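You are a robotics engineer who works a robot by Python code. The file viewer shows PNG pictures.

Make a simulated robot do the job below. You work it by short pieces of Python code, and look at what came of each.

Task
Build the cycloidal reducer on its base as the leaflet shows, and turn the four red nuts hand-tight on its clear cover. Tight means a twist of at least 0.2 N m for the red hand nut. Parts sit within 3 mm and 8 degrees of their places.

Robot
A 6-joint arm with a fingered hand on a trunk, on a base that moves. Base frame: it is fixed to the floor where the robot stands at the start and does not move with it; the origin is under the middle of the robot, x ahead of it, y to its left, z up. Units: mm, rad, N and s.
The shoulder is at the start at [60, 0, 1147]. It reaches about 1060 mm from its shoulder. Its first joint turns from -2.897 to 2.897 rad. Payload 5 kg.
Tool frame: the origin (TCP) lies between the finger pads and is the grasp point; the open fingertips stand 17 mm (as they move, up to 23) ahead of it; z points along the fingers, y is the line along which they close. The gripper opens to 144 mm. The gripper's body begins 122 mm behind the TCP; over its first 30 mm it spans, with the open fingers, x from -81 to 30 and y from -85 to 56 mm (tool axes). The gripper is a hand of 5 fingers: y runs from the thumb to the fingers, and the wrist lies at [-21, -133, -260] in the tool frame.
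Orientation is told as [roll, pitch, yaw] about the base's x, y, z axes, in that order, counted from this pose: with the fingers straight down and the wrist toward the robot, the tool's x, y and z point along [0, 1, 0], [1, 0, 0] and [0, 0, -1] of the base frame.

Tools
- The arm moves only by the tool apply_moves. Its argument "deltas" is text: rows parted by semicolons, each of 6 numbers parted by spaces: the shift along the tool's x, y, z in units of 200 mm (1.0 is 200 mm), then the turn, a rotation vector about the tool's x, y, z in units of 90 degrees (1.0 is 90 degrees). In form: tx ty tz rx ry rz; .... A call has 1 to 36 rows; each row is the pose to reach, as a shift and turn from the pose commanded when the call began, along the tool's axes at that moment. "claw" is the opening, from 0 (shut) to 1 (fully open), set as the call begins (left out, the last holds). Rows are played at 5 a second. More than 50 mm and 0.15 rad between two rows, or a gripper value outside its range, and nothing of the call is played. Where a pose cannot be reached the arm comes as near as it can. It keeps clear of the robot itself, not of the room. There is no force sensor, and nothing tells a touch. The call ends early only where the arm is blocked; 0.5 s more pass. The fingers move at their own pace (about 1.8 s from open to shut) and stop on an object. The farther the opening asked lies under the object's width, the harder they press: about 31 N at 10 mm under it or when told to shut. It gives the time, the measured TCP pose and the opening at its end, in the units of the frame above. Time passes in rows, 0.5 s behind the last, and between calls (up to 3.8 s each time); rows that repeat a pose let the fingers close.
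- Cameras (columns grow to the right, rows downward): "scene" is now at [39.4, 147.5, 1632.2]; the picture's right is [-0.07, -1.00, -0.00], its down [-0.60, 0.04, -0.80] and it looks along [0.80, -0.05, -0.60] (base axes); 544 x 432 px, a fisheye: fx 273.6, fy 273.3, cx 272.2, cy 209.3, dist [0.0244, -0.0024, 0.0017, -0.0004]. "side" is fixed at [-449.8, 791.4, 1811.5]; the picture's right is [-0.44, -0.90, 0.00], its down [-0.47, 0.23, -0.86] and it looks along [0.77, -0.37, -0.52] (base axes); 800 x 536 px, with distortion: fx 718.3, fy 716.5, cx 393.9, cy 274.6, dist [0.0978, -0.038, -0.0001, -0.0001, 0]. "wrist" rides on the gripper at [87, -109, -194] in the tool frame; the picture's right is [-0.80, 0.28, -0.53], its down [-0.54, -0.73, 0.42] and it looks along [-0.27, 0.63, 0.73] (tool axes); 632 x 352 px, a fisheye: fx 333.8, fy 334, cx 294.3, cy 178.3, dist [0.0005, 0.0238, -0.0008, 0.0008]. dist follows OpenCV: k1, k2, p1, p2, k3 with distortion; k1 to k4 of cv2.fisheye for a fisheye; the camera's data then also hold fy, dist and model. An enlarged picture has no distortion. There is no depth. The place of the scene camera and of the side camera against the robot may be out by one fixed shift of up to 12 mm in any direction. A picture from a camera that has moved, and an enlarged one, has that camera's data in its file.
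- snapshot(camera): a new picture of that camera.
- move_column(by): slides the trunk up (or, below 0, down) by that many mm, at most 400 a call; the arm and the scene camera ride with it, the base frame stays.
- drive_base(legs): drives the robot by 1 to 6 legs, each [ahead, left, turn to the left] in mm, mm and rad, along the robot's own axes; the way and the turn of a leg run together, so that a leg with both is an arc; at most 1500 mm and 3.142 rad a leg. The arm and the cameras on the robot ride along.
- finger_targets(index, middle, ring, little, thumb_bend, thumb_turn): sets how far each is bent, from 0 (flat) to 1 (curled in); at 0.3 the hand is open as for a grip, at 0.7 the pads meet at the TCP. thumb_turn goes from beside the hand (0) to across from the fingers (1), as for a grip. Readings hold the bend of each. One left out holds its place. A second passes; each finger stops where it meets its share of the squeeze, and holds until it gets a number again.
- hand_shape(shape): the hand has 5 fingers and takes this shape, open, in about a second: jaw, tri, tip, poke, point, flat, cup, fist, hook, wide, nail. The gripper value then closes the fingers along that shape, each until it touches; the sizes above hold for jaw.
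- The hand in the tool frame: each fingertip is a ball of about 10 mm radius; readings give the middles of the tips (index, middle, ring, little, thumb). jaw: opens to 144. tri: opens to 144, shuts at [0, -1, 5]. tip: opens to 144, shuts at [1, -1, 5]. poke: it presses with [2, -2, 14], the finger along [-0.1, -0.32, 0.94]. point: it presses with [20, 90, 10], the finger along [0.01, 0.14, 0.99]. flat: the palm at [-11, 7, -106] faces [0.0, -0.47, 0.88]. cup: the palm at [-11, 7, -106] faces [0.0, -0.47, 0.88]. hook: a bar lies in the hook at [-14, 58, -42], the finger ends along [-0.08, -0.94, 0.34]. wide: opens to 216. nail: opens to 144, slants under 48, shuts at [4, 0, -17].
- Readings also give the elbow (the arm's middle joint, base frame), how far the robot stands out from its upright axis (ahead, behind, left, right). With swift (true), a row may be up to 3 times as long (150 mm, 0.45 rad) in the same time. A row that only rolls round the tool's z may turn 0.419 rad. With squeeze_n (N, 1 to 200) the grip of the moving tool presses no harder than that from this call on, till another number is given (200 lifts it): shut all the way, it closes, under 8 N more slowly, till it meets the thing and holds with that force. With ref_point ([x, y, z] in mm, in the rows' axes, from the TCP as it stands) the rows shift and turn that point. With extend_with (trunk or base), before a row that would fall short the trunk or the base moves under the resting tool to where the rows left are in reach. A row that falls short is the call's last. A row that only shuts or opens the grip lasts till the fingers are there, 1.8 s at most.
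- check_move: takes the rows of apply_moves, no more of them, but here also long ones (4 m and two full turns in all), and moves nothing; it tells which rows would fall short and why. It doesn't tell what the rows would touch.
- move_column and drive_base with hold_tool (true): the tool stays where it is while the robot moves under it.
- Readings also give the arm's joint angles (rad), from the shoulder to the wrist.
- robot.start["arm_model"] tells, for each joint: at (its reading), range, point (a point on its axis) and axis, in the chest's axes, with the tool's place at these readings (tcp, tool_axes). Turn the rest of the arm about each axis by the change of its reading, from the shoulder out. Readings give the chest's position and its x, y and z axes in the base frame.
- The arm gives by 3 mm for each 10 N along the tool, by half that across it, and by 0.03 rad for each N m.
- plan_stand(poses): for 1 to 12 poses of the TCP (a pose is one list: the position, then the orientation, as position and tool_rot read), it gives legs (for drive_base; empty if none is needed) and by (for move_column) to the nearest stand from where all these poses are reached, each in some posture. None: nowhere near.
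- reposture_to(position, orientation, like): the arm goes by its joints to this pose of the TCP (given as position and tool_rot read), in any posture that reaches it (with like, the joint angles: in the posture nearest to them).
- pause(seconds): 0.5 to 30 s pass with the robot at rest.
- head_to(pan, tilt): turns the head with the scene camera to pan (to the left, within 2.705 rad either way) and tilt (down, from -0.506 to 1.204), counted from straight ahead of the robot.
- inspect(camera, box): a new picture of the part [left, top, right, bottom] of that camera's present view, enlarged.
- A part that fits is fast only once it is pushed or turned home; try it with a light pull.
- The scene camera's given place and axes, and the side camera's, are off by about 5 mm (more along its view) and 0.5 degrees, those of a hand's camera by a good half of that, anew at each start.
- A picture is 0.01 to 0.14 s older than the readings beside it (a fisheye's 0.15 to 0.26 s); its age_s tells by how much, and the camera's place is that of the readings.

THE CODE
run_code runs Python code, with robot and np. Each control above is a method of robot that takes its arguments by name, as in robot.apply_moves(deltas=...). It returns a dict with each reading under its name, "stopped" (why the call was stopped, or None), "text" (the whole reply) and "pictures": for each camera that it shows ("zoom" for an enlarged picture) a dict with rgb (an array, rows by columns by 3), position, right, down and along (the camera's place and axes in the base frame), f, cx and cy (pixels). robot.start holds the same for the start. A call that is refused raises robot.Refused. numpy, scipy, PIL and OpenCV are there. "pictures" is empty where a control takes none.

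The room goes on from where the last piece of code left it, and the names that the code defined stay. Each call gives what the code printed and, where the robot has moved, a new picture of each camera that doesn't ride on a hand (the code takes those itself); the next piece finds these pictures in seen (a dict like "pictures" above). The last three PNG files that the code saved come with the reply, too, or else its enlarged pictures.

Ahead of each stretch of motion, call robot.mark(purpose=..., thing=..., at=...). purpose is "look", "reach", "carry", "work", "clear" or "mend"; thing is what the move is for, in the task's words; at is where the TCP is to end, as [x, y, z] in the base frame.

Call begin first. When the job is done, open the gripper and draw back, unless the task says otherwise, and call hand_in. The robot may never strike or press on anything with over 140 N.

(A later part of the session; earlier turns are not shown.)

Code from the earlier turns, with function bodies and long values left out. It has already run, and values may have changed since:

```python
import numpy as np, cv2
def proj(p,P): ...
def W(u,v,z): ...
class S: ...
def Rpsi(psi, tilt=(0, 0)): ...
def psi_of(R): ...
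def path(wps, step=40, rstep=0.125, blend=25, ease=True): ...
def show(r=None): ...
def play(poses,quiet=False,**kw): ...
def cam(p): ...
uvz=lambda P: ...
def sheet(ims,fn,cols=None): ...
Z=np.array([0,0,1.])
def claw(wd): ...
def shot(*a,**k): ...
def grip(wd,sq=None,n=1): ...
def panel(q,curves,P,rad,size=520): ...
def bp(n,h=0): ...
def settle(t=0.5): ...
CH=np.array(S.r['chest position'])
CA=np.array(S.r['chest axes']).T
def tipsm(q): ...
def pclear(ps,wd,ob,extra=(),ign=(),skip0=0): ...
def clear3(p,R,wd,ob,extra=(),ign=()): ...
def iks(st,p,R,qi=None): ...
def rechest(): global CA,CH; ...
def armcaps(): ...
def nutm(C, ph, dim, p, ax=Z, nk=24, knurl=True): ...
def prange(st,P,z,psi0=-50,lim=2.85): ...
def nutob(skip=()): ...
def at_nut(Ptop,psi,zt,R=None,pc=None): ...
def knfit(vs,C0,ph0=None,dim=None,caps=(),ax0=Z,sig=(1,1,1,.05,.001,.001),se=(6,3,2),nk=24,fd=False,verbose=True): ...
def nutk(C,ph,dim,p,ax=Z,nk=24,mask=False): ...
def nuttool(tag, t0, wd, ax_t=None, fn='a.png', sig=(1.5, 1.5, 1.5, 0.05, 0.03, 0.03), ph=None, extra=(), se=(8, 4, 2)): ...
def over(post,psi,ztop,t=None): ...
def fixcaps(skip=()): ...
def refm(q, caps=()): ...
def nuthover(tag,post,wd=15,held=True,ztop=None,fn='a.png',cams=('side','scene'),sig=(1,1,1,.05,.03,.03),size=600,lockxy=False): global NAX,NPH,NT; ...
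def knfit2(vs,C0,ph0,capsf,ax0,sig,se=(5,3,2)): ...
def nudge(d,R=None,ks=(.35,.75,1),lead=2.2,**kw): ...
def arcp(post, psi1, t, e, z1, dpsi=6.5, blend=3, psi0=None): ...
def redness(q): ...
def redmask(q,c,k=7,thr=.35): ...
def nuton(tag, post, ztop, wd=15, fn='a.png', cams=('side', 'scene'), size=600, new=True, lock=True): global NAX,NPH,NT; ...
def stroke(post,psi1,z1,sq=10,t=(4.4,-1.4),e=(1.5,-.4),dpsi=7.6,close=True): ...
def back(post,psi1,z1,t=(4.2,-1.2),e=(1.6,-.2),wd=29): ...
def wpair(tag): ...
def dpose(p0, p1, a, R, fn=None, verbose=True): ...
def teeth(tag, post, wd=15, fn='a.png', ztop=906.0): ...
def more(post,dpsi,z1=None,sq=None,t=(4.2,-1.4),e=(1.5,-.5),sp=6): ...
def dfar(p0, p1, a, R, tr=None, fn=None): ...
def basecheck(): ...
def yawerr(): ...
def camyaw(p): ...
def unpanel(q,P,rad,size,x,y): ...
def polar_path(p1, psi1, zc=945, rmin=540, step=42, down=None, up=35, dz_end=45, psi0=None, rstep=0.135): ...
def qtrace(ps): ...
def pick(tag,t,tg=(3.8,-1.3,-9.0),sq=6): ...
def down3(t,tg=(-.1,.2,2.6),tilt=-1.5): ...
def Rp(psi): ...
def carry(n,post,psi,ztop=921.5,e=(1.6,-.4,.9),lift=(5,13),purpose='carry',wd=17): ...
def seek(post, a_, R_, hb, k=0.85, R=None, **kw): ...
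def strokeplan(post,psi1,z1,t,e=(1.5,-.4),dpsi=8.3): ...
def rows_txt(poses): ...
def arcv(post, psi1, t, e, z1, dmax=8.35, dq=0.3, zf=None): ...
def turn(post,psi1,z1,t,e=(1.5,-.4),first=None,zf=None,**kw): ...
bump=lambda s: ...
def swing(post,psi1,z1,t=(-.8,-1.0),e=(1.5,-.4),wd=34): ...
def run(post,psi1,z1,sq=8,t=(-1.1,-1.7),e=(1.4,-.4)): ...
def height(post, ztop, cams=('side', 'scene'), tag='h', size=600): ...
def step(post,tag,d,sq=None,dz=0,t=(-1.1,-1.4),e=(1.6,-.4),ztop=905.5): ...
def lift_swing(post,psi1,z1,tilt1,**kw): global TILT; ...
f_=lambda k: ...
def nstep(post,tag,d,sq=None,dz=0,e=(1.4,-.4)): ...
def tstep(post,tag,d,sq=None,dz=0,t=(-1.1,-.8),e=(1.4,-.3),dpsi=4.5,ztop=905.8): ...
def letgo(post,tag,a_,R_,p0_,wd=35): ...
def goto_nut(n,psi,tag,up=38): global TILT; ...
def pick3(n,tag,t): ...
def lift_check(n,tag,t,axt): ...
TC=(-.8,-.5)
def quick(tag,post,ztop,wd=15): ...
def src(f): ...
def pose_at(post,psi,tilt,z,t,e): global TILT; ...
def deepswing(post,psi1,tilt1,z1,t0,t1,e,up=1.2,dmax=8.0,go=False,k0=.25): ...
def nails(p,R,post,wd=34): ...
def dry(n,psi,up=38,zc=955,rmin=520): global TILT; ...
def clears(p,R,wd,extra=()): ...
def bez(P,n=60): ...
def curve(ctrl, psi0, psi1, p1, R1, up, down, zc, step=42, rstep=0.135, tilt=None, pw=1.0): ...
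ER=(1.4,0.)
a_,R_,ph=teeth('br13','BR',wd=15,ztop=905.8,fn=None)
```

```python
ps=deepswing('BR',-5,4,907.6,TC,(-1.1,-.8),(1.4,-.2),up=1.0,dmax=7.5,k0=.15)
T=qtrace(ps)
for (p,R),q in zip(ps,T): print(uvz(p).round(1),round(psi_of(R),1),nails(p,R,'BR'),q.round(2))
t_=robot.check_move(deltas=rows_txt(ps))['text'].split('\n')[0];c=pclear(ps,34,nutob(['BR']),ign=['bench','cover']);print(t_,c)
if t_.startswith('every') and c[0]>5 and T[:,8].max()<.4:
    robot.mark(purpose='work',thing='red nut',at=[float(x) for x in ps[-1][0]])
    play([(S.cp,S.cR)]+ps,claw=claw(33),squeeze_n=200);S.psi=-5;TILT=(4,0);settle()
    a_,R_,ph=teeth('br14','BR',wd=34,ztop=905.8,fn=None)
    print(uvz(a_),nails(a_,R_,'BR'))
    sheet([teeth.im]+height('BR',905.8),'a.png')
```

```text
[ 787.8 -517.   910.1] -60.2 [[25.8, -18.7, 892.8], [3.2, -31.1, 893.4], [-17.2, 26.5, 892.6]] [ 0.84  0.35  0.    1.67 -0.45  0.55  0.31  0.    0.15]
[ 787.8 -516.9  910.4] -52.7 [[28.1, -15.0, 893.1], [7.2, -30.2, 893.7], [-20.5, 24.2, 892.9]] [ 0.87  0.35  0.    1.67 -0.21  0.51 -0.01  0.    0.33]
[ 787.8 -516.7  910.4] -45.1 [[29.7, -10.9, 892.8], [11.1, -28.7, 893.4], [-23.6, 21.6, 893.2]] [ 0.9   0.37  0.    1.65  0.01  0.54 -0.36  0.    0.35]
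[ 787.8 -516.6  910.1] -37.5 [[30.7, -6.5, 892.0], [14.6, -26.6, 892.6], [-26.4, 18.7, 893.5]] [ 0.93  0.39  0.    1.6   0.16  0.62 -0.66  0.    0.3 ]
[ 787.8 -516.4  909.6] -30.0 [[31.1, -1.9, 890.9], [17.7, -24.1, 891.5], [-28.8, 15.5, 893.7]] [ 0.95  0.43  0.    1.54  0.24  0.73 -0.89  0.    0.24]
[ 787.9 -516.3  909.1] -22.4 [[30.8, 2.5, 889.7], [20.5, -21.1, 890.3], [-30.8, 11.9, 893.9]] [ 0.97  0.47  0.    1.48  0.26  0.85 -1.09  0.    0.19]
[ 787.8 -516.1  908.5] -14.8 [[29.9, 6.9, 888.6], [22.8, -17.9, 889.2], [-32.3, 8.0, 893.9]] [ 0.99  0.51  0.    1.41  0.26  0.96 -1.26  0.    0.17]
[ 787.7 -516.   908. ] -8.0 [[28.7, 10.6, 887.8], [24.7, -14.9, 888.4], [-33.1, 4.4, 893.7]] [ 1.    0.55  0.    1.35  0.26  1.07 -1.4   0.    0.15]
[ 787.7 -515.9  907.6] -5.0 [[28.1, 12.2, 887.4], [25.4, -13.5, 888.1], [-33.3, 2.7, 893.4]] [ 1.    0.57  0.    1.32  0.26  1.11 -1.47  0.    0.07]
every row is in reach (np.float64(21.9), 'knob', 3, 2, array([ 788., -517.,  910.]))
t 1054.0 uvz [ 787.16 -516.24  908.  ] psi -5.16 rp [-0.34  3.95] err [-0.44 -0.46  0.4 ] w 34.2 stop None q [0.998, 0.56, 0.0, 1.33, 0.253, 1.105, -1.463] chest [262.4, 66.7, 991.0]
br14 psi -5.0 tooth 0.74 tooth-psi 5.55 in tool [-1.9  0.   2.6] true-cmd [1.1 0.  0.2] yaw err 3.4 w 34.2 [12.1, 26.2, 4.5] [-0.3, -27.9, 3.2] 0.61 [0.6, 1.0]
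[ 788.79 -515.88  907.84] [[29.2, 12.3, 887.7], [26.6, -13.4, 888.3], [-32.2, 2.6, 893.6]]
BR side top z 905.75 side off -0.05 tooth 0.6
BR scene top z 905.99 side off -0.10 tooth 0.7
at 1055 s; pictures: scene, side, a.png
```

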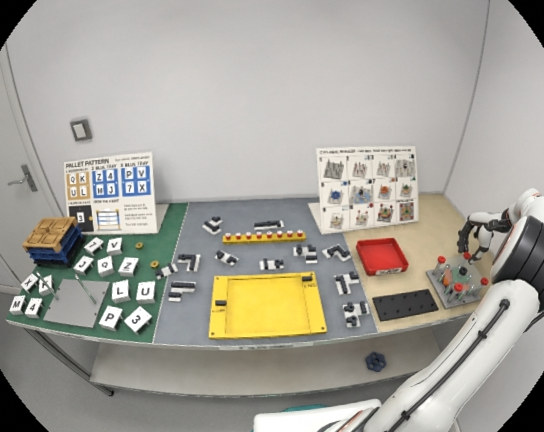

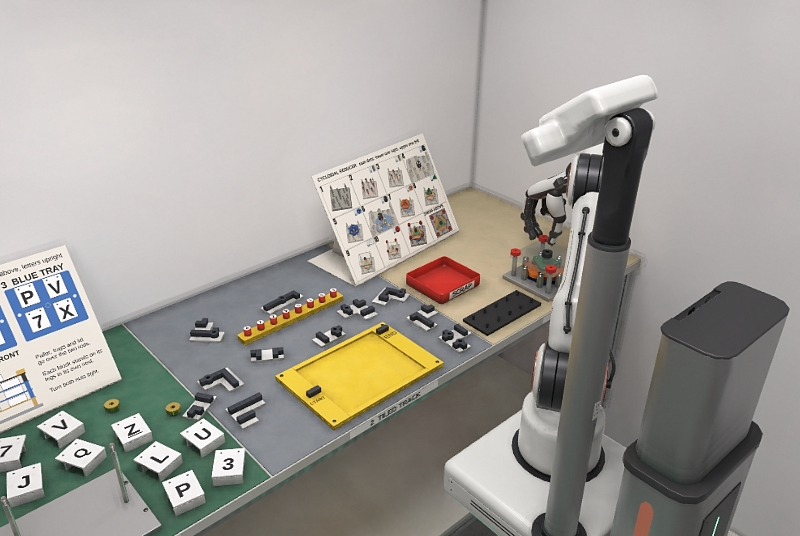

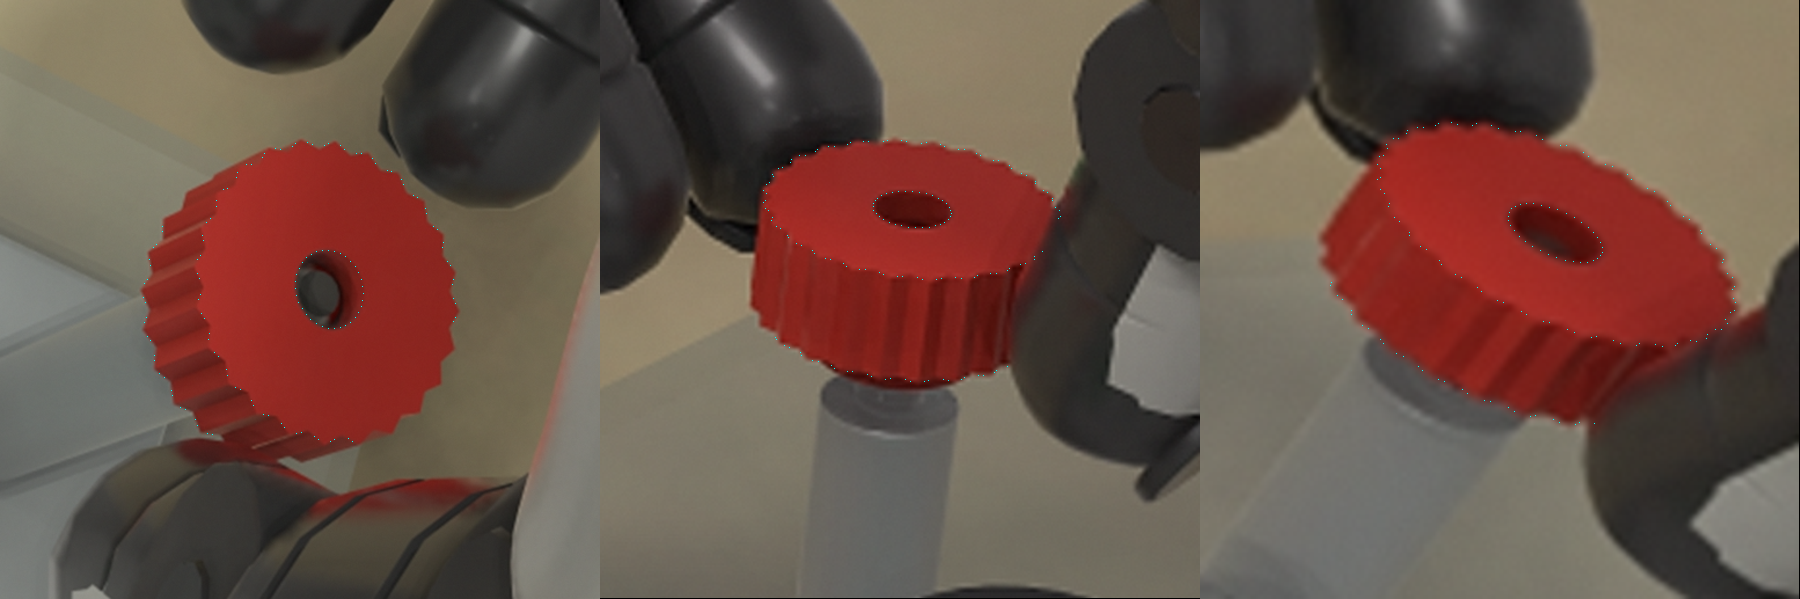

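```python
a_,R_,ph=tstep('BR','br15',37,sq=26,dz=-.5,t=(-1.3,-.6),e=(1.5,-.2),dpsi=5)
sheet([teeth.im]+height('BR',905.8),'a.png');show()
```

```text
br15 psi -42.0 tooth 6.20 tooth-psi 2.89 in tool [-3.8  2.   7.6] true-cmd [2.8 2.2 6.4] yaw err 4.7 w 8.8 [13.1, 5.3, 2.7] [-0.8, -10.2, 1.1] 0.71 [0.67, 1.0]
   read yaw lag at once 5.1, later 5.2 z err 7.1 [-0.8, -10.2, 1.1] [-13.3, 16.5, 7.3] balls [910.6 904.9 913.1]
side hidden
scene hidden
t 1057.9 uvz [ 789.65 -515.06  914.2 ] psi -41.66 rp [0.63 4.07] err [1.23 1.7  7.1 ] w 8.8 stop None q [0.909, 0.424, 0.0, 1.524, -0.014, 0.737, -0.475] chest [262.7, 67.5, 989.8]
at 1058 s; pictures: scene, side, a.png
```

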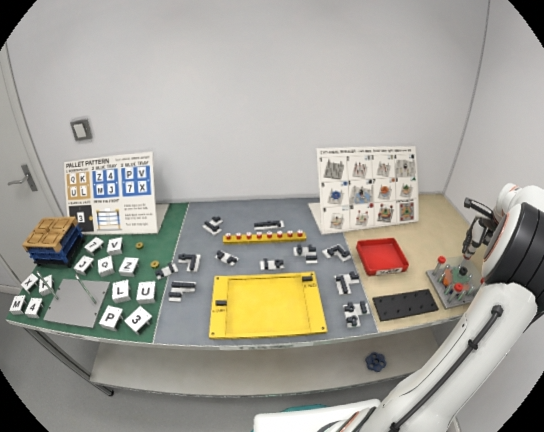

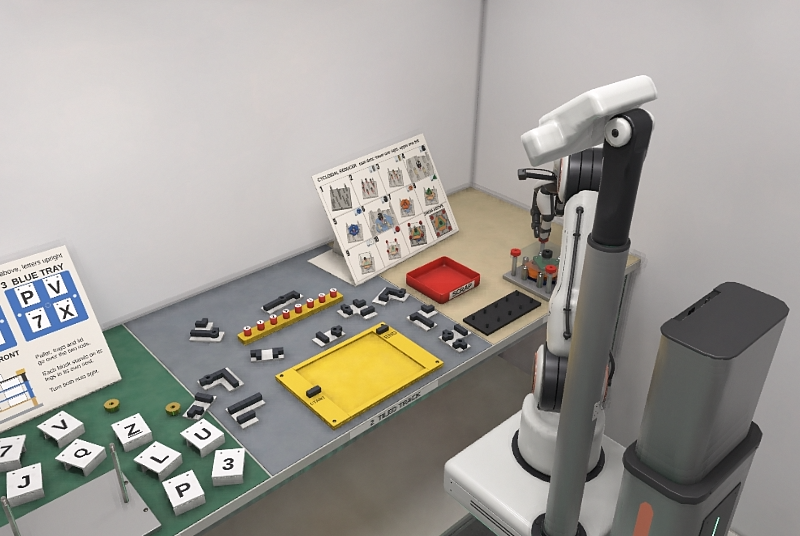

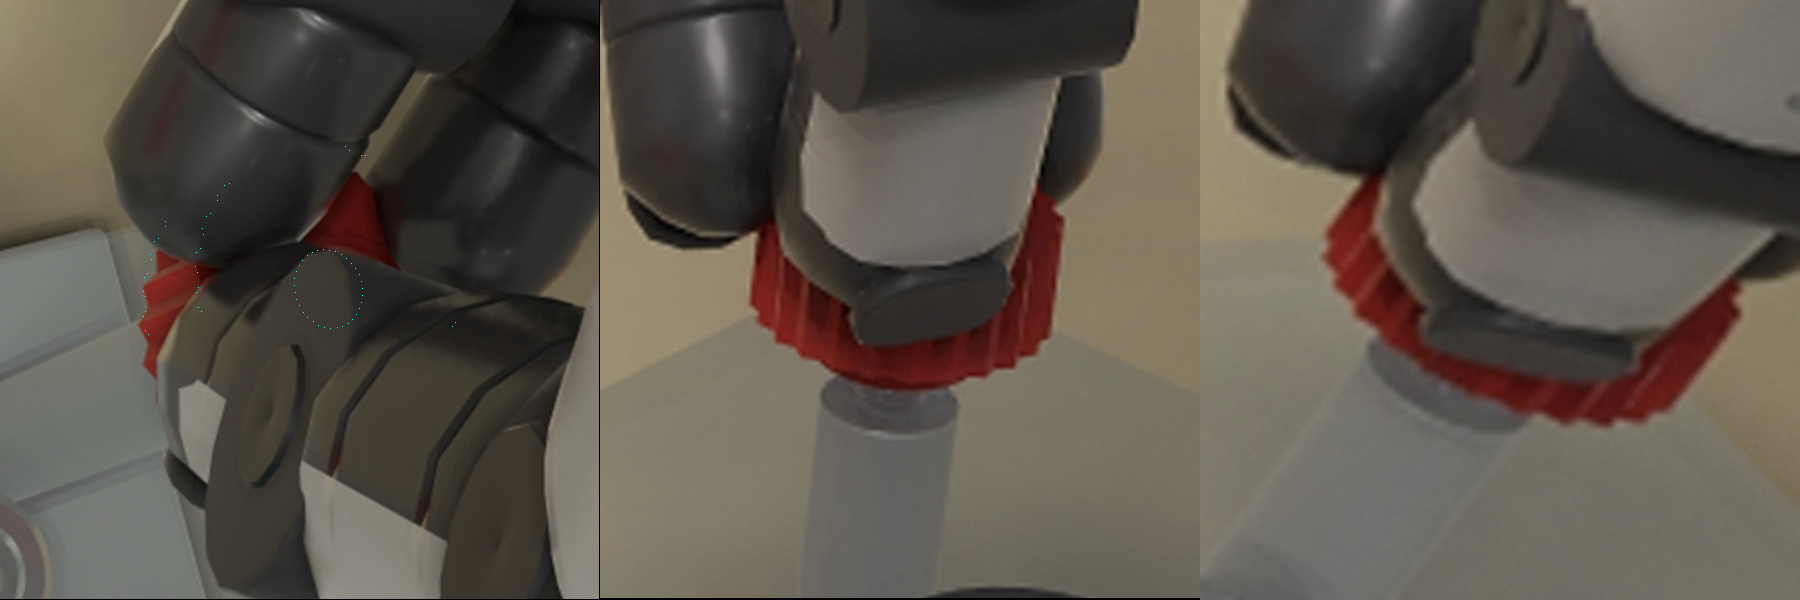

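```python
p0=S.cp.copy();S.cp=p0+Z*3.5
try: ps=deepswing('BR',-5,1,908.4,(-1.3,-.6),(-1.3,-.6),(1.4,-.1),up=.3,dmax=7.5,k0=.15)
finally: S.cp=p0
ps=[(p0+Z*3.5,S.cR)]+ps
for (p,R),q in zip(ps,qtrace(ps)): print(uvz(p).round(1),round(psi_of(R),1),nails(p,R,'BR'),q[7:].round(2))
robot.mark(purpose='mend',thing='red nut',at=[float(x) for x in ps[-1][0]])
play(ps,claw=claw(33),squeeze_n=200);S.psi=-5;TILT=(1,0);settle()
a_,R_,ph=teeth('br16','BR',wd=34,ztop=905.8,fn=None)
print(uvz(a_),nails(a_,R_,'BR'))
sheet([teeth.im]+height('BR',905.8),'a.png');basecheck()
```

```text
[ 788.  -516.4  910.6] -42.0 [[29.3, -7.7, 890.4], [11.7, -26.6, 891.1], [-25.5, 21.7, 896.4]] [0.   0.02]
[ 788.1 -516.4  910.7] -38.8 [[29.8, -6.1, 890.6], [13.2, -25.9, 891.2], [-26.5, 20.2, 896.5]] [0.   0.11]
[ 788.  -516.3  910.7] -32.4 [[30.3, -2.6, 890.6], [16.1, -24.1, 891.3], [-28.6, 17.3, 896.4]] [0.  0.2]
[ 787.9 -516.1  910.3] -26.1 [[30.6, 0.8, 890.5], [18.8, -22.2, 891.2], [-30.2, 14.1, 895.6]] [0.  0.2]
[ 787.8 -516.   909.7] -19.7 [[30.6, 4.3, 890.3], [21.5, -19.9, 890.9], [-31.3, 10.7, 894.5]] [0.   0.19]
[ 787.7 -515.9  909. ] -13.3 [[30.2, 7.7, 890.1], [23.8, -17.3, 890.7], [-32.1, 7.3, 893.4]] [0.   0.18]
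[ 787.6 -515.8  908.6] -7.6 [[29.4, 10.8, 889.8], [25.6, -14.7, 890.4], [-32.5, 4.1, 892.6]] [0.   0.14]
[ 787.5 -515.8  908.4] -5.0 [[28.9, 12.2, 889.7], [26.2, -13.5, 890.3], [-32.7, 2.7, 892.5]] [0.   0.06]
t 1059.9 uvz [ 787.81 -516.11  908.5 ] psi -4.76 rp [-0.17  1.03] err [ 0.37 -0.23  0.1 ] w 33.1 stop None q [1.018, 0.543, 0.0, 1.372, 0.342, 1.077, -1.532] chest [263.3, 66.7, 989.6]
br16 psi -5.0 tooth 12.68 tooth-psi 2.59 in tool [-2.5 -1.2  2.7] true-cmd [ 2.1  1.1 -0.6] yaw err 1.6 w 33.2 [12.0, 25.9, 5.5] [1.2, -27.7, 3.9] 0.61 [0.61, 1.0]
[ 789.64 -514.71  907.75] [[31.1, 13.4, 889.1], [28.4, -12.3, 889.7], [-30.5, 3.8, 891.8]]
BR side top z 905.66 side off -0.03 tooth 12.8
BR scene top z 905.91 side off -0.14 tooth 13.1
base moved [-0.33 -0.22] deg -0.00
at 1060 s; pictures: scene, side, a.png
```

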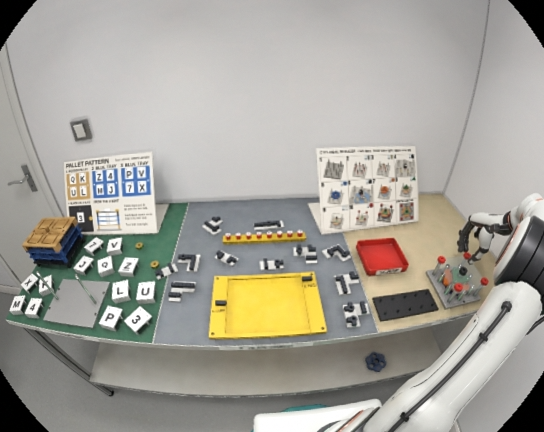

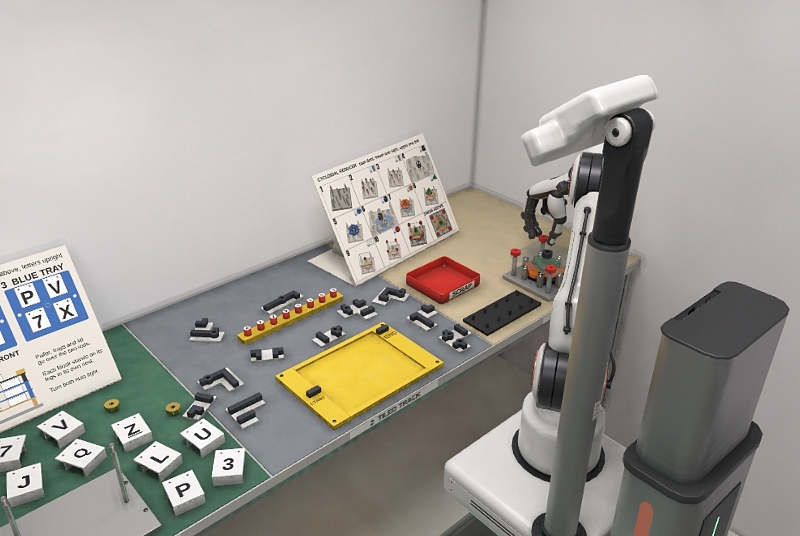

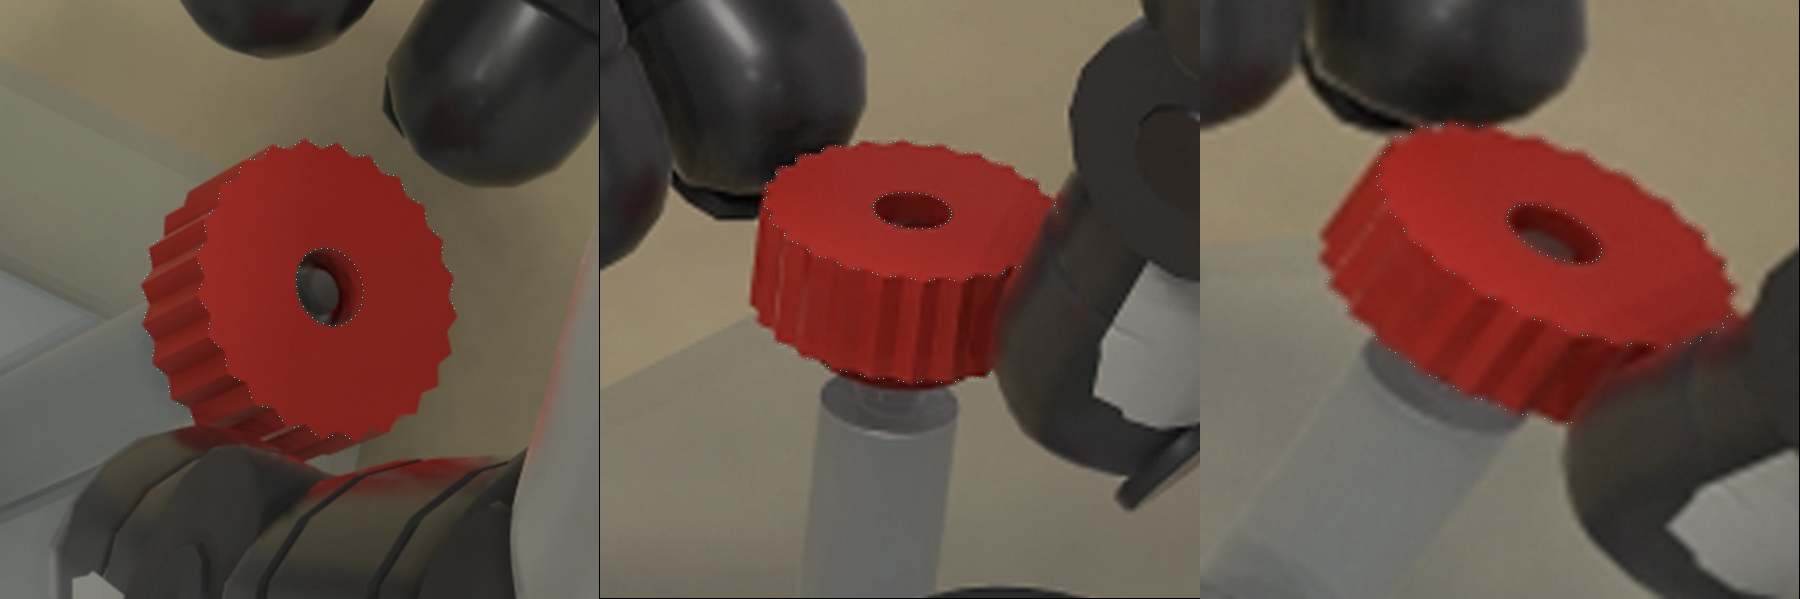

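```python
p1=S.cp-Z*2.6
robot.mark(purpose='work',thing='red nut',at=[float(x) for x in p1])
play([(S.cp-Z*1.4,S.cR),(p1,S.cR)],quiet=True);show()
grip(0,15)
def state(tag,post):
    a,R,ph=teeth(tag,post,wd=13,ztop=905.8,fn=None);print('   lag %.1f z err %.1f'%(yawerr(),S.p[2]-S.cp[2]),'true z %.1f'%a[2],'balls',((np.array(S.r['fingertips'])@R.T+a)[[0,1,4],2]).round(1),[S.r['fingertips'][k] for k in (0,1,4)]);return a,R,ph
a_,R_,ph=state('br17','BR')
qs=[cam(shot(c[:2]+'br17',c,bp('BR',65),42 if c=='scene' else 52)) for c in('side','scene')]
sheet([teeth.im]+[panel(q,[tipsm(q)[k] for k in(0,1,4)],bp('BR',67),38,600) for q in qs],'a.png')
```

```text
t 1061.0 uvz [ 787.95 -516.36  908.6 ] psi -4.76 rp [0.11 1.2 ] err [ 0.57 -0.43  2.8 ] w 33.1 stop None q [1.018, 0.546, 0.0, 1.367, 0.339, 1.08, -1.529] chest [263.0, 66.8, 989.7]
t 1062.3 uvz [ 785.05 -517.12  908.  ] psi -4.87 rp [0.   1.03] err [-2.03 -1.93  2.2 ] w 6.5 stop None q [1.019, 0.545, 0.0, 1.368, 0.339, 1.079, -1.529] chest [262.9, 66.8, 989.7]
[13.0, 11.5, 5.7] [0.0, -18.0, 5.4]
br17 psi -5.0 tooth 13.44 tooth-psi 3.41 in tool [-0.4 -0.   3.5] true-cmd [-1.  -1.3  3.2] yaw err 0.4 w 6.5 [13.0, 11.5, 5.7] [0.0, -18.0, 5.4] 0.69 [0.67, 1.0]
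   lag 2.2 z err 2.2 true z 909.0 balls [903.1 903.7 903.8] [[13.0, 11.5, 5.7], [-13.2, 13.2, 5.1], [0.0, -18.0, 5.4]]
at 1062 s; pictures: scene, side, a.png
```

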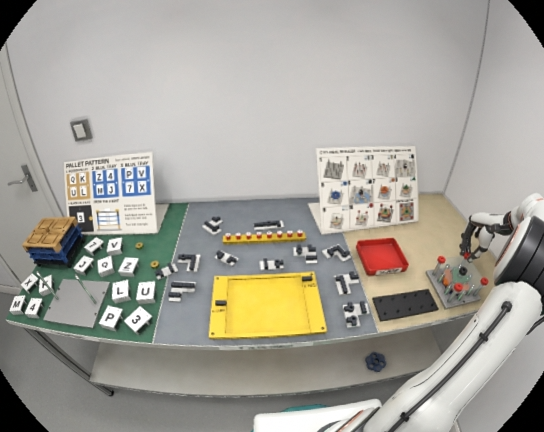

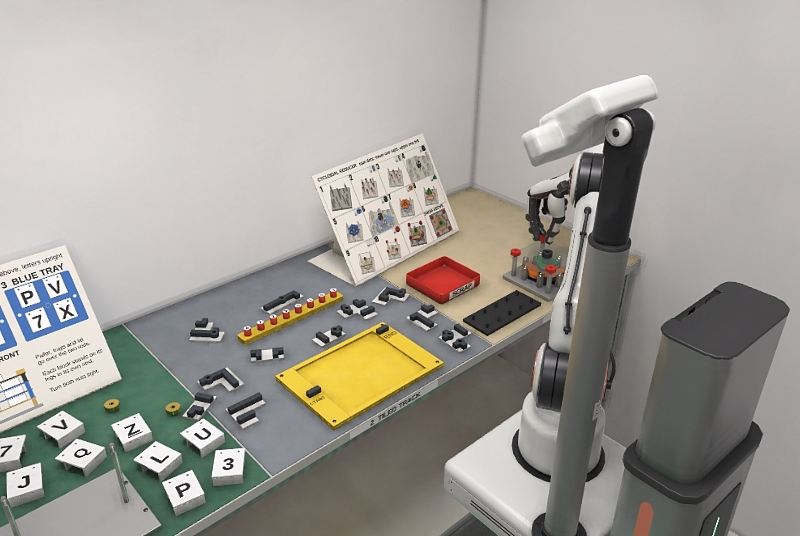

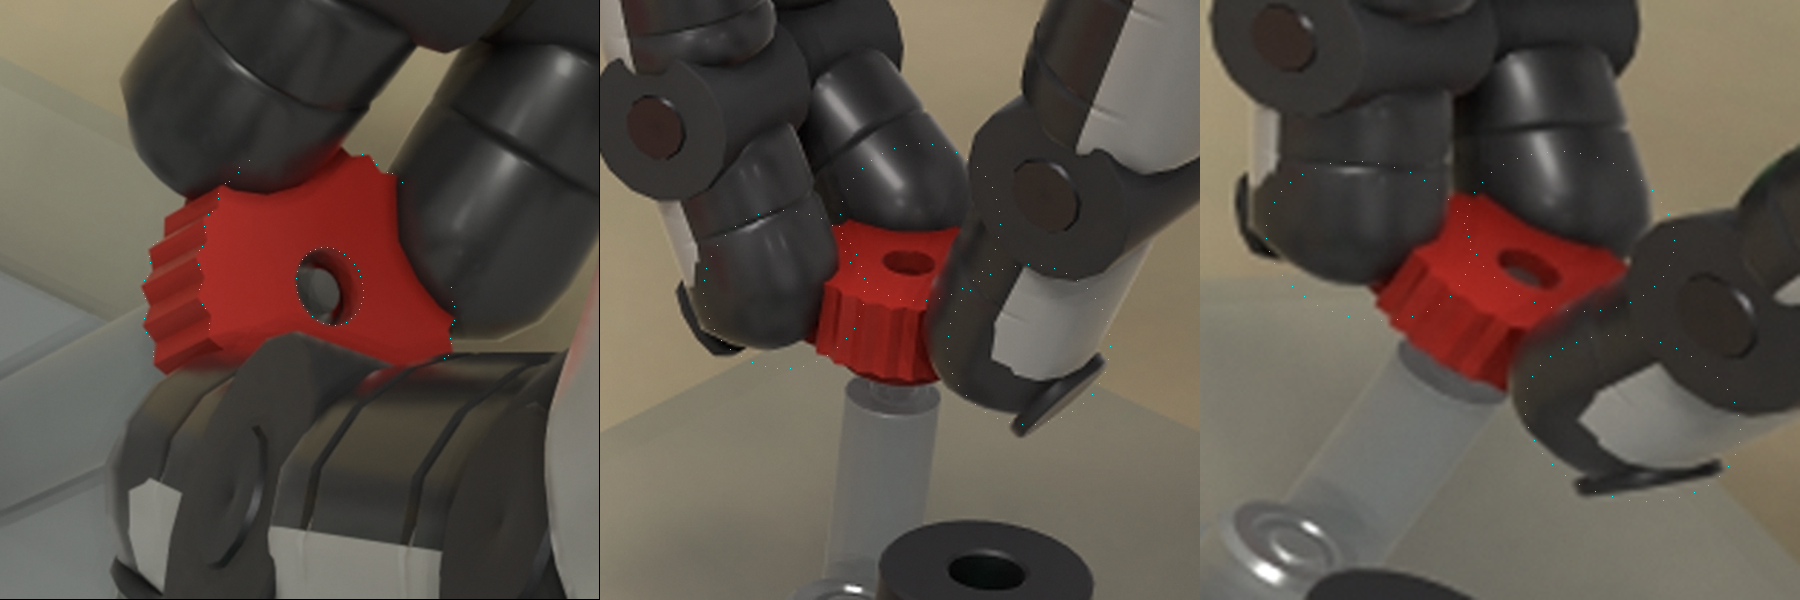

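```python
a_,R_,ph=tstep('BR','br18',22,sq=20,dz=0,t=(-1.0,-.3),e=(1.2,-.2),dpsi=4)
print([S.r['fingertips'][k] for k in (0,1,4)])
qs=[cam(shot(c[:2]+'br18',c,bp('BR',65),42 if c=='scene' else 52)) for c in('side','scene')]
sheet([teeth.im]+[panel(q,[],bp('BR',67),38,600) for q in qs],'a.png');show()
```

```text
br18 psi -27.0 tooth 13.38 tooth-psi 10.29 in tool [1.6 2.6 2.5] true-cmd [-2.6 -1.5  2.4] yaw err 1.5 w 3.2 [14.1, 11.9, 7.2] [-4.4, -14.8, 3.4] 0.67 [0.68, 1.0]
   read yaw lag at once 2.2, later 2.2 z err 2.0 [-4.0, -13.0, 4.6] [-13.8, 3.9, 2.2] balls [900.8 906.  904.9]
[[14.1, 11.9, 7.2], [-13.8, 3.9, 2.2], [-4.4, -14.8, 3.4]]
t 1064.9 uvz [ 784.19 -518.75  907.8 ] psi -26.88 rp [-0.23  0.69] err [-2.74 -3.41  2.  ] w 3.2 stop None q [0.97, 0.433, 0.0, 1.541, 0.281, 0.754, -0.998] chest [261.7, 66.5, 989.9]
at 1065 s; pictures: scene, side, a.png
```

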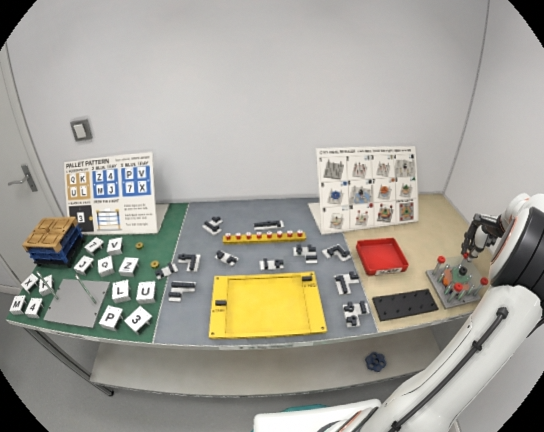

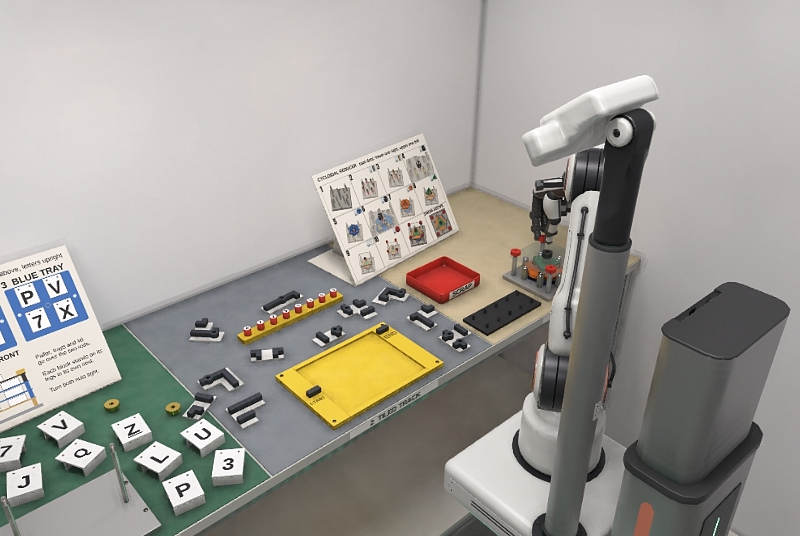

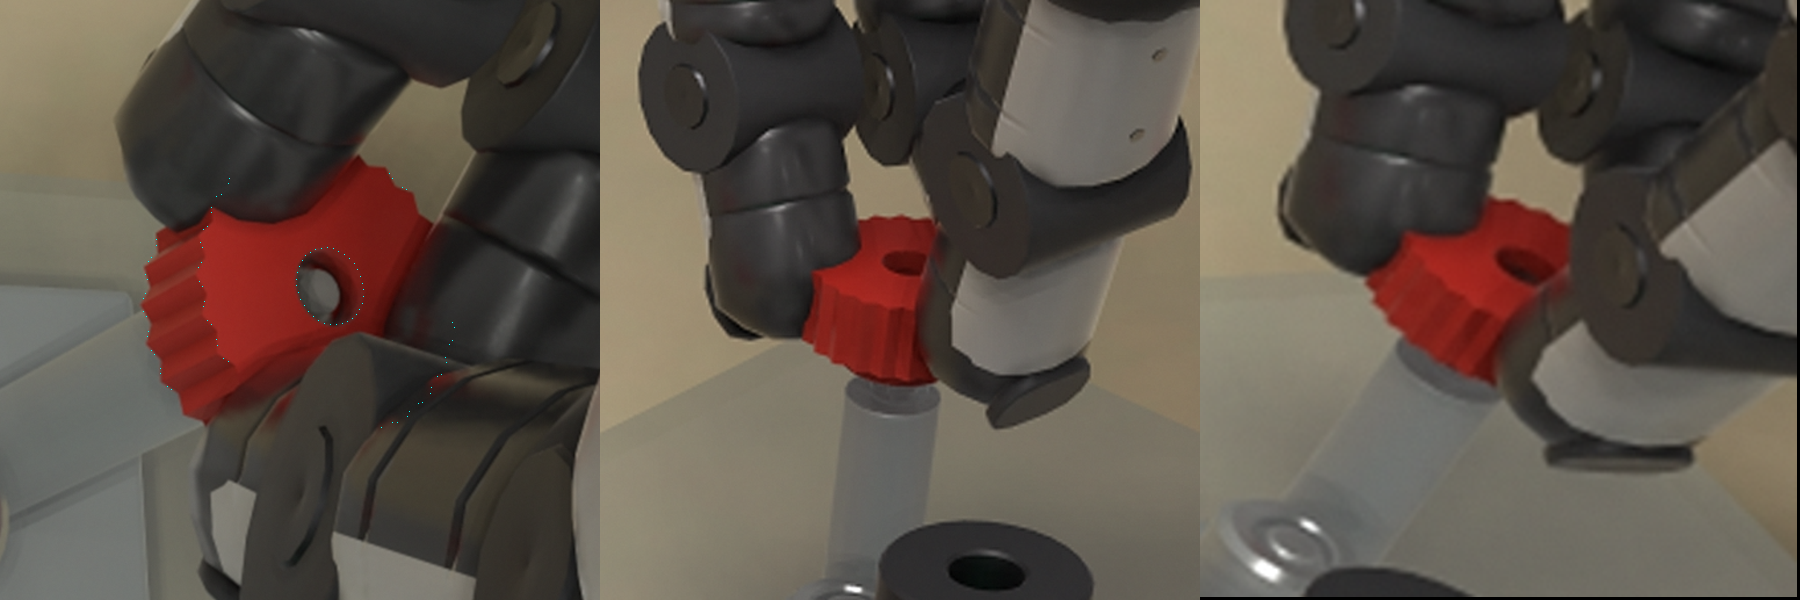

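```python
rechest();print(uvz(CH),uvz(CA[:,0]))
def window(dv,du,dz,tilt=-7,post='BR',psi0=-30):
    c=CH+W(du,dv,dz);st=(c,CA);P=np.r_[bp(post)[:2],908]
    q0,e=iks(st,P,Rpsi(psi0,(tilt,0)),np.array([.9,.45,0,1.5,.3,.75,-1.]));out={psi0:q0}
    for sg in (1,-1):
        q=q0.copy();ps=psi0
        while abs(ps-psi0)<260:
            q2,e=iks(st,P,Rpsi(ps+sg*4,(tilt,0)),q)
            if e>.5 or np.abs(q2-q).max()>1.2 or q2[3]<.35: break
            q=q2;ps+=sg*4;out[ps]=q
    k=sorted(out);return k[0],out[k[0]],k[-1],out[k[-1]]
for dv in (0,-60,-120,-200,-300,-380):
  for du,dz in ((0,0),(10,170)):
    a,qa,b,qb=window(dv,du,dz);print(dv,du,dz,'|',a,qa.round(2),'|',b,qb.round(2))
```

```text
[269.98  -4.65 991.4 ] [1.   0.01 0.  ]
0 0 0 | -158 [ 0.63  1.08  0.    0.51 -1.66  2.5   1.03] | 46 [ 1.07  1.07  0.    0.54 -0.02  2.17 -2.57]
0 10 170 | -46 [ 0.92  0.57  0.    1.86  2.23  0.11 -2.37] | 58 [ 1.06  1.39  0.    0.37 -0.1   2.2  -2.84]
-60 0 0 | -170 [ 0.59  1.05  0.    0.59 -1.83  2.82  1.  ] | 66 [ 0.99  1.05  0.    0.58 -0.28  2.45 -2.98]
-60 10 170 | -42 [ 0.86  0.49  0.    2.01  2.5   0.17 -2.68] | 70 [ 0.99  1.19  0.    0.74 -0.12  2.11 -2.99]
-120 0 0 | -174 [ 0.53  0.91  0.    0.82 -1.65  2.74  1.26] | 70 [ 0.93  0.84  0.    0.95 -0.16  2.24 -2.94]
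-120 10 170 | -38 [ 0.8   0.41  0.    2.15  2.62  0.23 -2.84] | 74 [ 0.93  1.02  0.    1.05 -0.04  1.94 -2.99]
-200 0 0 | -182 [ 0.45  0.81  0.    1.   -1.54  2.78  1.47] | 78 [ 0.83  0.68  0.    1.21 -0.13  2.14 -2.98]
-200 10 170 | -130 [ 0.32  0.67  0.    1.7   2.81 -1.46 -0.34] | 186 [ 0.43  0.92  0.    1.23 -2.81 -2.06  0.26]
-300 0 0 | -254 [ 0.62  0.63  0.    1.29 -0.38  2.32  2.95] | 86 [ 0.69  0.52  0.    1.46 -0.07  2.02 -2.96]
-300 10 170 | -122 [ 0.13  0.58  0.    1.86  2.81 -1.43 -0.27] | 194 [ 0.26  0.8   0.    1.46 -2.85 -1.93  0.25]
-380 0 0 | -246 [ 0.47  0.55  0.    1.42 -0.34  2.24  2.98] | 94 [ 0.55  0.45  0.    1.58 -0.04  1.97 -2.96]
-380 10 170 | -114 [-0.04  0.53  0.    1.95  2.81 -1.41 -0.24] | 198 [ 0.11  0.75  0.    1.55 -2.82 -1.9   0.3 ]
at 1065 s; pictures: none, as the robot has not moved
```

```python
for dv in (-260,-300,-330):
    st=(CH+W(0,dv,0),CA);P=np.r_[bp('BR')[:2],908];q=np.array([.5,.5,0,1.5,-1.2,1.8,1.5]);print(dv)
    for psi in range(-130,-245,-10):
        q,e=iks(st,P,Rpsi(psi,(-7,0)),q);print('  ',psi,q.round(2),round(e,1))
print(list(robot.start['pictures']))
from PIL import Image,ImageDraw
ims=[]
for c in ('scene','side'):
    p=robot.start['pictures'][c];ims.append(Image.fromarray(np.array(p['rgb']).astype('uint8')).resize((950,int(950*p['rgb'].shape[0]/p['rgb'].shape[1]))))
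sheet(ims,'a.png')
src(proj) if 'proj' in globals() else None
print(robot.start['text'][:1500])
```

```text
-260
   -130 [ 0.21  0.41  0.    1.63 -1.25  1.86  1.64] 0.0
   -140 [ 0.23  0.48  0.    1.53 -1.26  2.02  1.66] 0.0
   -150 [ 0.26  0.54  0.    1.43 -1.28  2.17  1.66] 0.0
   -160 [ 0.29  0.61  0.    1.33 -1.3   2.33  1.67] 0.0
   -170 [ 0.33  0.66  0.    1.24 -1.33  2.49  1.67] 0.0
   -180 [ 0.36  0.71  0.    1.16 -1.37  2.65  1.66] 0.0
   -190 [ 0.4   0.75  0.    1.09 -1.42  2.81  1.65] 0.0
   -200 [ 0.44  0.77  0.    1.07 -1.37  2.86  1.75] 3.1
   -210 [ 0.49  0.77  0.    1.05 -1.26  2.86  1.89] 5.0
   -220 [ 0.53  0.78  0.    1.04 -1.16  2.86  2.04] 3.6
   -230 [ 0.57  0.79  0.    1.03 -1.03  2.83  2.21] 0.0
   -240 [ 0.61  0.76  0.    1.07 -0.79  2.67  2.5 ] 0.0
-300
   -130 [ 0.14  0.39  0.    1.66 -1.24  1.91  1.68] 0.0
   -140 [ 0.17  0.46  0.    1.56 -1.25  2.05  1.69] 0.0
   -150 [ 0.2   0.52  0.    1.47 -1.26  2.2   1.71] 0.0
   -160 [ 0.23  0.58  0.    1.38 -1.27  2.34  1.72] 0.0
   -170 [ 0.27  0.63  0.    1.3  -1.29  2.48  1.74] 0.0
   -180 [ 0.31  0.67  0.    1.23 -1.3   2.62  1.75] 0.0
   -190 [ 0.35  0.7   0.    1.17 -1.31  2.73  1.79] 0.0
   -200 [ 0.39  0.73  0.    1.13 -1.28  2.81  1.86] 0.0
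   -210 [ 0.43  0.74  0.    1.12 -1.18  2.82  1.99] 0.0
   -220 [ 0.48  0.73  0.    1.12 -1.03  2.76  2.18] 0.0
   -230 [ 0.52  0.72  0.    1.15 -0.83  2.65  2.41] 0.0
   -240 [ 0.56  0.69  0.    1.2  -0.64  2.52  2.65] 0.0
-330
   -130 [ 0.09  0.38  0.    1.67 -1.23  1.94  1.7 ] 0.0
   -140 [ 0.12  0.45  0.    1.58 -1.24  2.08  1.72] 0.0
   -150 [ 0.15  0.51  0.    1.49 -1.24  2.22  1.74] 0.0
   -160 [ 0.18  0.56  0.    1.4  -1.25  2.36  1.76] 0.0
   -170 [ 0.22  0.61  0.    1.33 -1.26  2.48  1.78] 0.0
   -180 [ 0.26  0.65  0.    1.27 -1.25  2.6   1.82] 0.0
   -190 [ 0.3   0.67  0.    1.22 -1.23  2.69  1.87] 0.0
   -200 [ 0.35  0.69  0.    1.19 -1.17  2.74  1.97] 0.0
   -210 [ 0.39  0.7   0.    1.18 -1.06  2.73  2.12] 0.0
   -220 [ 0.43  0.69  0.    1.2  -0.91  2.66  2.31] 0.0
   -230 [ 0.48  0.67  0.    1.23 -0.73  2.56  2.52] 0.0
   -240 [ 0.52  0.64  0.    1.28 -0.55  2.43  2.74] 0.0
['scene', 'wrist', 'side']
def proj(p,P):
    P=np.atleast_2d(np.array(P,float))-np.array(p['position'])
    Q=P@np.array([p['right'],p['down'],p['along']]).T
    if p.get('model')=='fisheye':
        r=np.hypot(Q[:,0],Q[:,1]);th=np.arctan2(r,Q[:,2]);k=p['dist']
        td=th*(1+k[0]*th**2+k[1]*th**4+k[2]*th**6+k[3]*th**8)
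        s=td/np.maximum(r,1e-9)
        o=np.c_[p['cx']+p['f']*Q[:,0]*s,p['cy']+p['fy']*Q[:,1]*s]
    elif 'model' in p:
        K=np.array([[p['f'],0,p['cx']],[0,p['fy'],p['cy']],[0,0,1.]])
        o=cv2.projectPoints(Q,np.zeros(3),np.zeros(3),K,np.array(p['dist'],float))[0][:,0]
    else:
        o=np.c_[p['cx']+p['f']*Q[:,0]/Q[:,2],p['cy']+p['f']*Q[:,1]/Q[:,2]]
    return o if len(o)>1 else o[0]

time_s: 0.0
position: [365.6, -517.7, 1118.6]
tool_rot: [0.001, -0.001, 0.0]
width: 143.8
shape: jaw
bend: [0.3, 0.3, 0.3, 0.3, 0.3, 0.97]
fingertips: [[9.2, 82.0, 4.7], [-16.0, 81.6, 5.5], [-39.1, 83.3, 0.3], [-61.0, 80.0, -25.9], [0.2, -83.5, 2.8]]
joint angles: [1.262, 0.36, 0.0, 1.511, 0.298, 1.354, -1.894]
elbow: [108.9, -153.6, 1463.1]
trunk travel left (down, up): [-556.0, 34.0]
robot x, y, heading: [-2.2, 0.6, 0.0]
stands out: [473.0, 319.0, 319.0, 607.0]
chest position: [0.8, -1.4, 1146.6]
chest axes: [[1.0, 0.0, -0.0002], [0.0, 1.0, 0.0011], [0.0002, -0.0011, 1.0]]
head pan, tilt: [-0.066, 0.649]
at 1065 s; pictures: a.png
```

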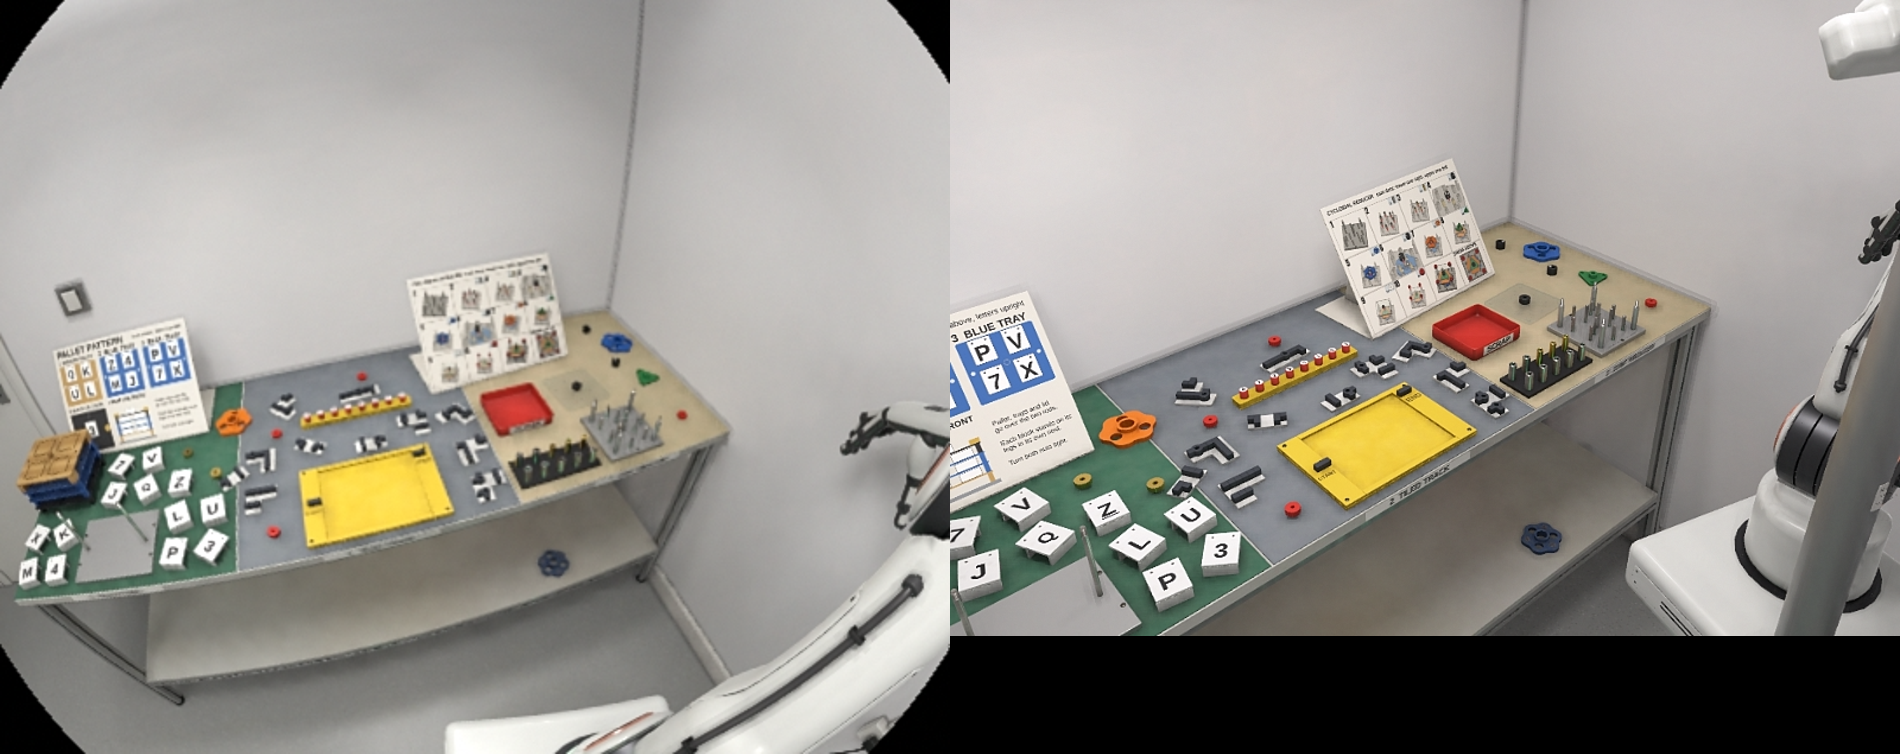

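```python
p0=S.cp.copy();R0=S.cR.copy()
TILT=(-7,0);pg,Rg=pose_at('BR',-150,-7,907.5,(-1.1,-.8),(1.3,-.2))
S.cp=p0+Z*3.5
try:
    w=[(p0+Z*30,R0)]
    for k in np.linspace(0,1,9)[1:]:
        w.append((p0+(pg-p0)*[1,1,0]*k+Z*(30+6*min(1,3*k)),Rpsi(-27+(-140+27)*k,(1+(-5-1)*k,0))))
    ps=path(w,step=20,rstep=.135,blend=6)
finally: S.cp=p0
ps=[(p0+Z*3.5,R0)]+ps;T=qtrace(ps)
for (p,R),q in zip(ps,T): print(uvz(p).round(0),round(psi_of(R)),q.round(2),clear3(p,R,36,nutob(),ign=['bench']))
t_=robot.check_move(deltas=rows_txt(ps))['text'].split('\n')[0];print(t_)
if t_.startswith('every') and T[:,8].max()<.42:
    robot.mark(purpose='clear',thing='red nut',at=[float(x) for x in ps[-1][0]])
    play(ps,claw=claw(35),squeeze_n=200);S.psi=-140;TILT=(-5,0);settle();show()
```

```text
[ 788. -516.  909.] -27 [ 1.    0.48  0.    1.47  0.37  0.9  -1.32  0.    0.32] (np.float64(2.4), 'cover', 3)
[ 788. -516.  917.] -27 [ 1.    0.48  0.    1.46  0.36  0.92 -1.31  0.    0.02] (np.float64(10.5), 'cover', 3)
[ 788. -516.  933.] -27 [ 1.    0.47  0.    1.44  0.33  0.95 -1.29  0.    0.03] (np.float64(25.5), 'BR', 0)
[ 788. -516.  937.] -34 [ 0.98  0.42  0.    1.49  0.3   0.85 -1.12  0.    0.18] (np.float64(28.0), 'BR', 0)
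[ 788. -516.  938.] -42 [ 0.96  0.39  0.    1.54  0.24  0.75 -0.9   0.    0.22] (np.float64(29.0), 'BR', 0)
[ 788. -517.  939.] -49 [ 0.93  0.36  0.    1.58  0.13  0.66 -0.64  0.    0.26] (np.float64(30.0), 'BR', 0)
[ 787. -517.  940.] -57 [ 0.9   0.34  0.    1.61 -0.04  0.61 -0.34  0.    0.3 ] (np.float64(31.1), 'BR', 0)
[ 787. -517.  941.] -65 [ 0.86  0.33  0.    1.63 -0.25  0.59 -0.02  0.    0.32] (np.float64(31.7), 'BR', 3)
[ 787. -517.  942.] -72 [ 0.83  0.32  0.    1.64 -0.47  0.62  0.28  0.    0.31] (np.float64(31.8), 'BR', 3)
[ 787. -517.  942.] -80 [ 0.79  0.33  0.    1.63 -0.66  0.68  0.55  0.    0.26] (np.float64(31.5), 'BR', 3)
[ 787. -517.  942.] -87 [ 0.76  0.35  0.    1.61 -0.81  0.78  0.75  0.    0.2 ] (np.float64(31.1), 'BR', 3)
[ 787. -517.  942.] -95 [ 0.72  0.37  0.    1.58 -0.93  0.89  0.9   0.    0.15] (np.float64(30.8), 'BR', 3)
[ 787. -518.  942.] -103 [ 0.69  0.41  0.    1.53 -1.02  1.02  1.01  0.    0.13] (np.float64(30.4), 'BR', 3)
[ 787. -518.  942.] -110 [ 0.67  0.45  0.    1.47 -1.09  1.16  1.09  0.    0.14] (np.float64(30.1), 'BR', 3)
[ 787. -518.  942.] -118 [ 0.65  0.5   0.    1.4  -1.14  1.3   1.15  0.    0.14] (np.float64(29.7), 'BR', 3)
[ 787. -518.  942.] -125 [ 0.63  0.56  0.    1.31 -1.19  1.45  1.19  0.    0.15] (np.float64(29.4), 'BR', 3)
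[ 787. -518.  942.] -133 [ 0.62  0.62  0.    1.21 -1.24  1.61  1.21  0.    0.16] (np.float64(29.0), 'BR', 3)
[ 787. -518.  942.] -138 [ 0.62  0.67  0.    1.14 -1.28  1.72  1.21  0.    0.11] (np.float64(28.8), 'BR', 3)
[ 787. -518.  942.] -140 [ 0.62  0.69  0.    1.11 -1.3   1.76  1.2   0.    0.04] (np.float64(28.8), 'BR', 3)
every row is in reach
t 1069.2 uvz [ 788.02 -519.17  941.  ] psi -140.32 rp [ 0.23 -5.21] err [ 1.43 -0.52 -0.8 ] w 36.3 stop None q [0.621, 0.78, 0.0, 0.946, -1.361, 1.984, 1.218] chest [262.5, 68.2, 990.7]
t 1069.7 uvz [ 788.09 -519.3   940.9 ] psi -140.26 rp [ 0.23 -5.21] err [ 1.53 -0.62 -0.9 ] w 36.3 stop None q [0.621, 0.782, 0.0, 0.944, -1.363, 1.986, 1.216] chest [262.4, 68.2, 990.7]
at 1070 s; pictures: scene, side
```

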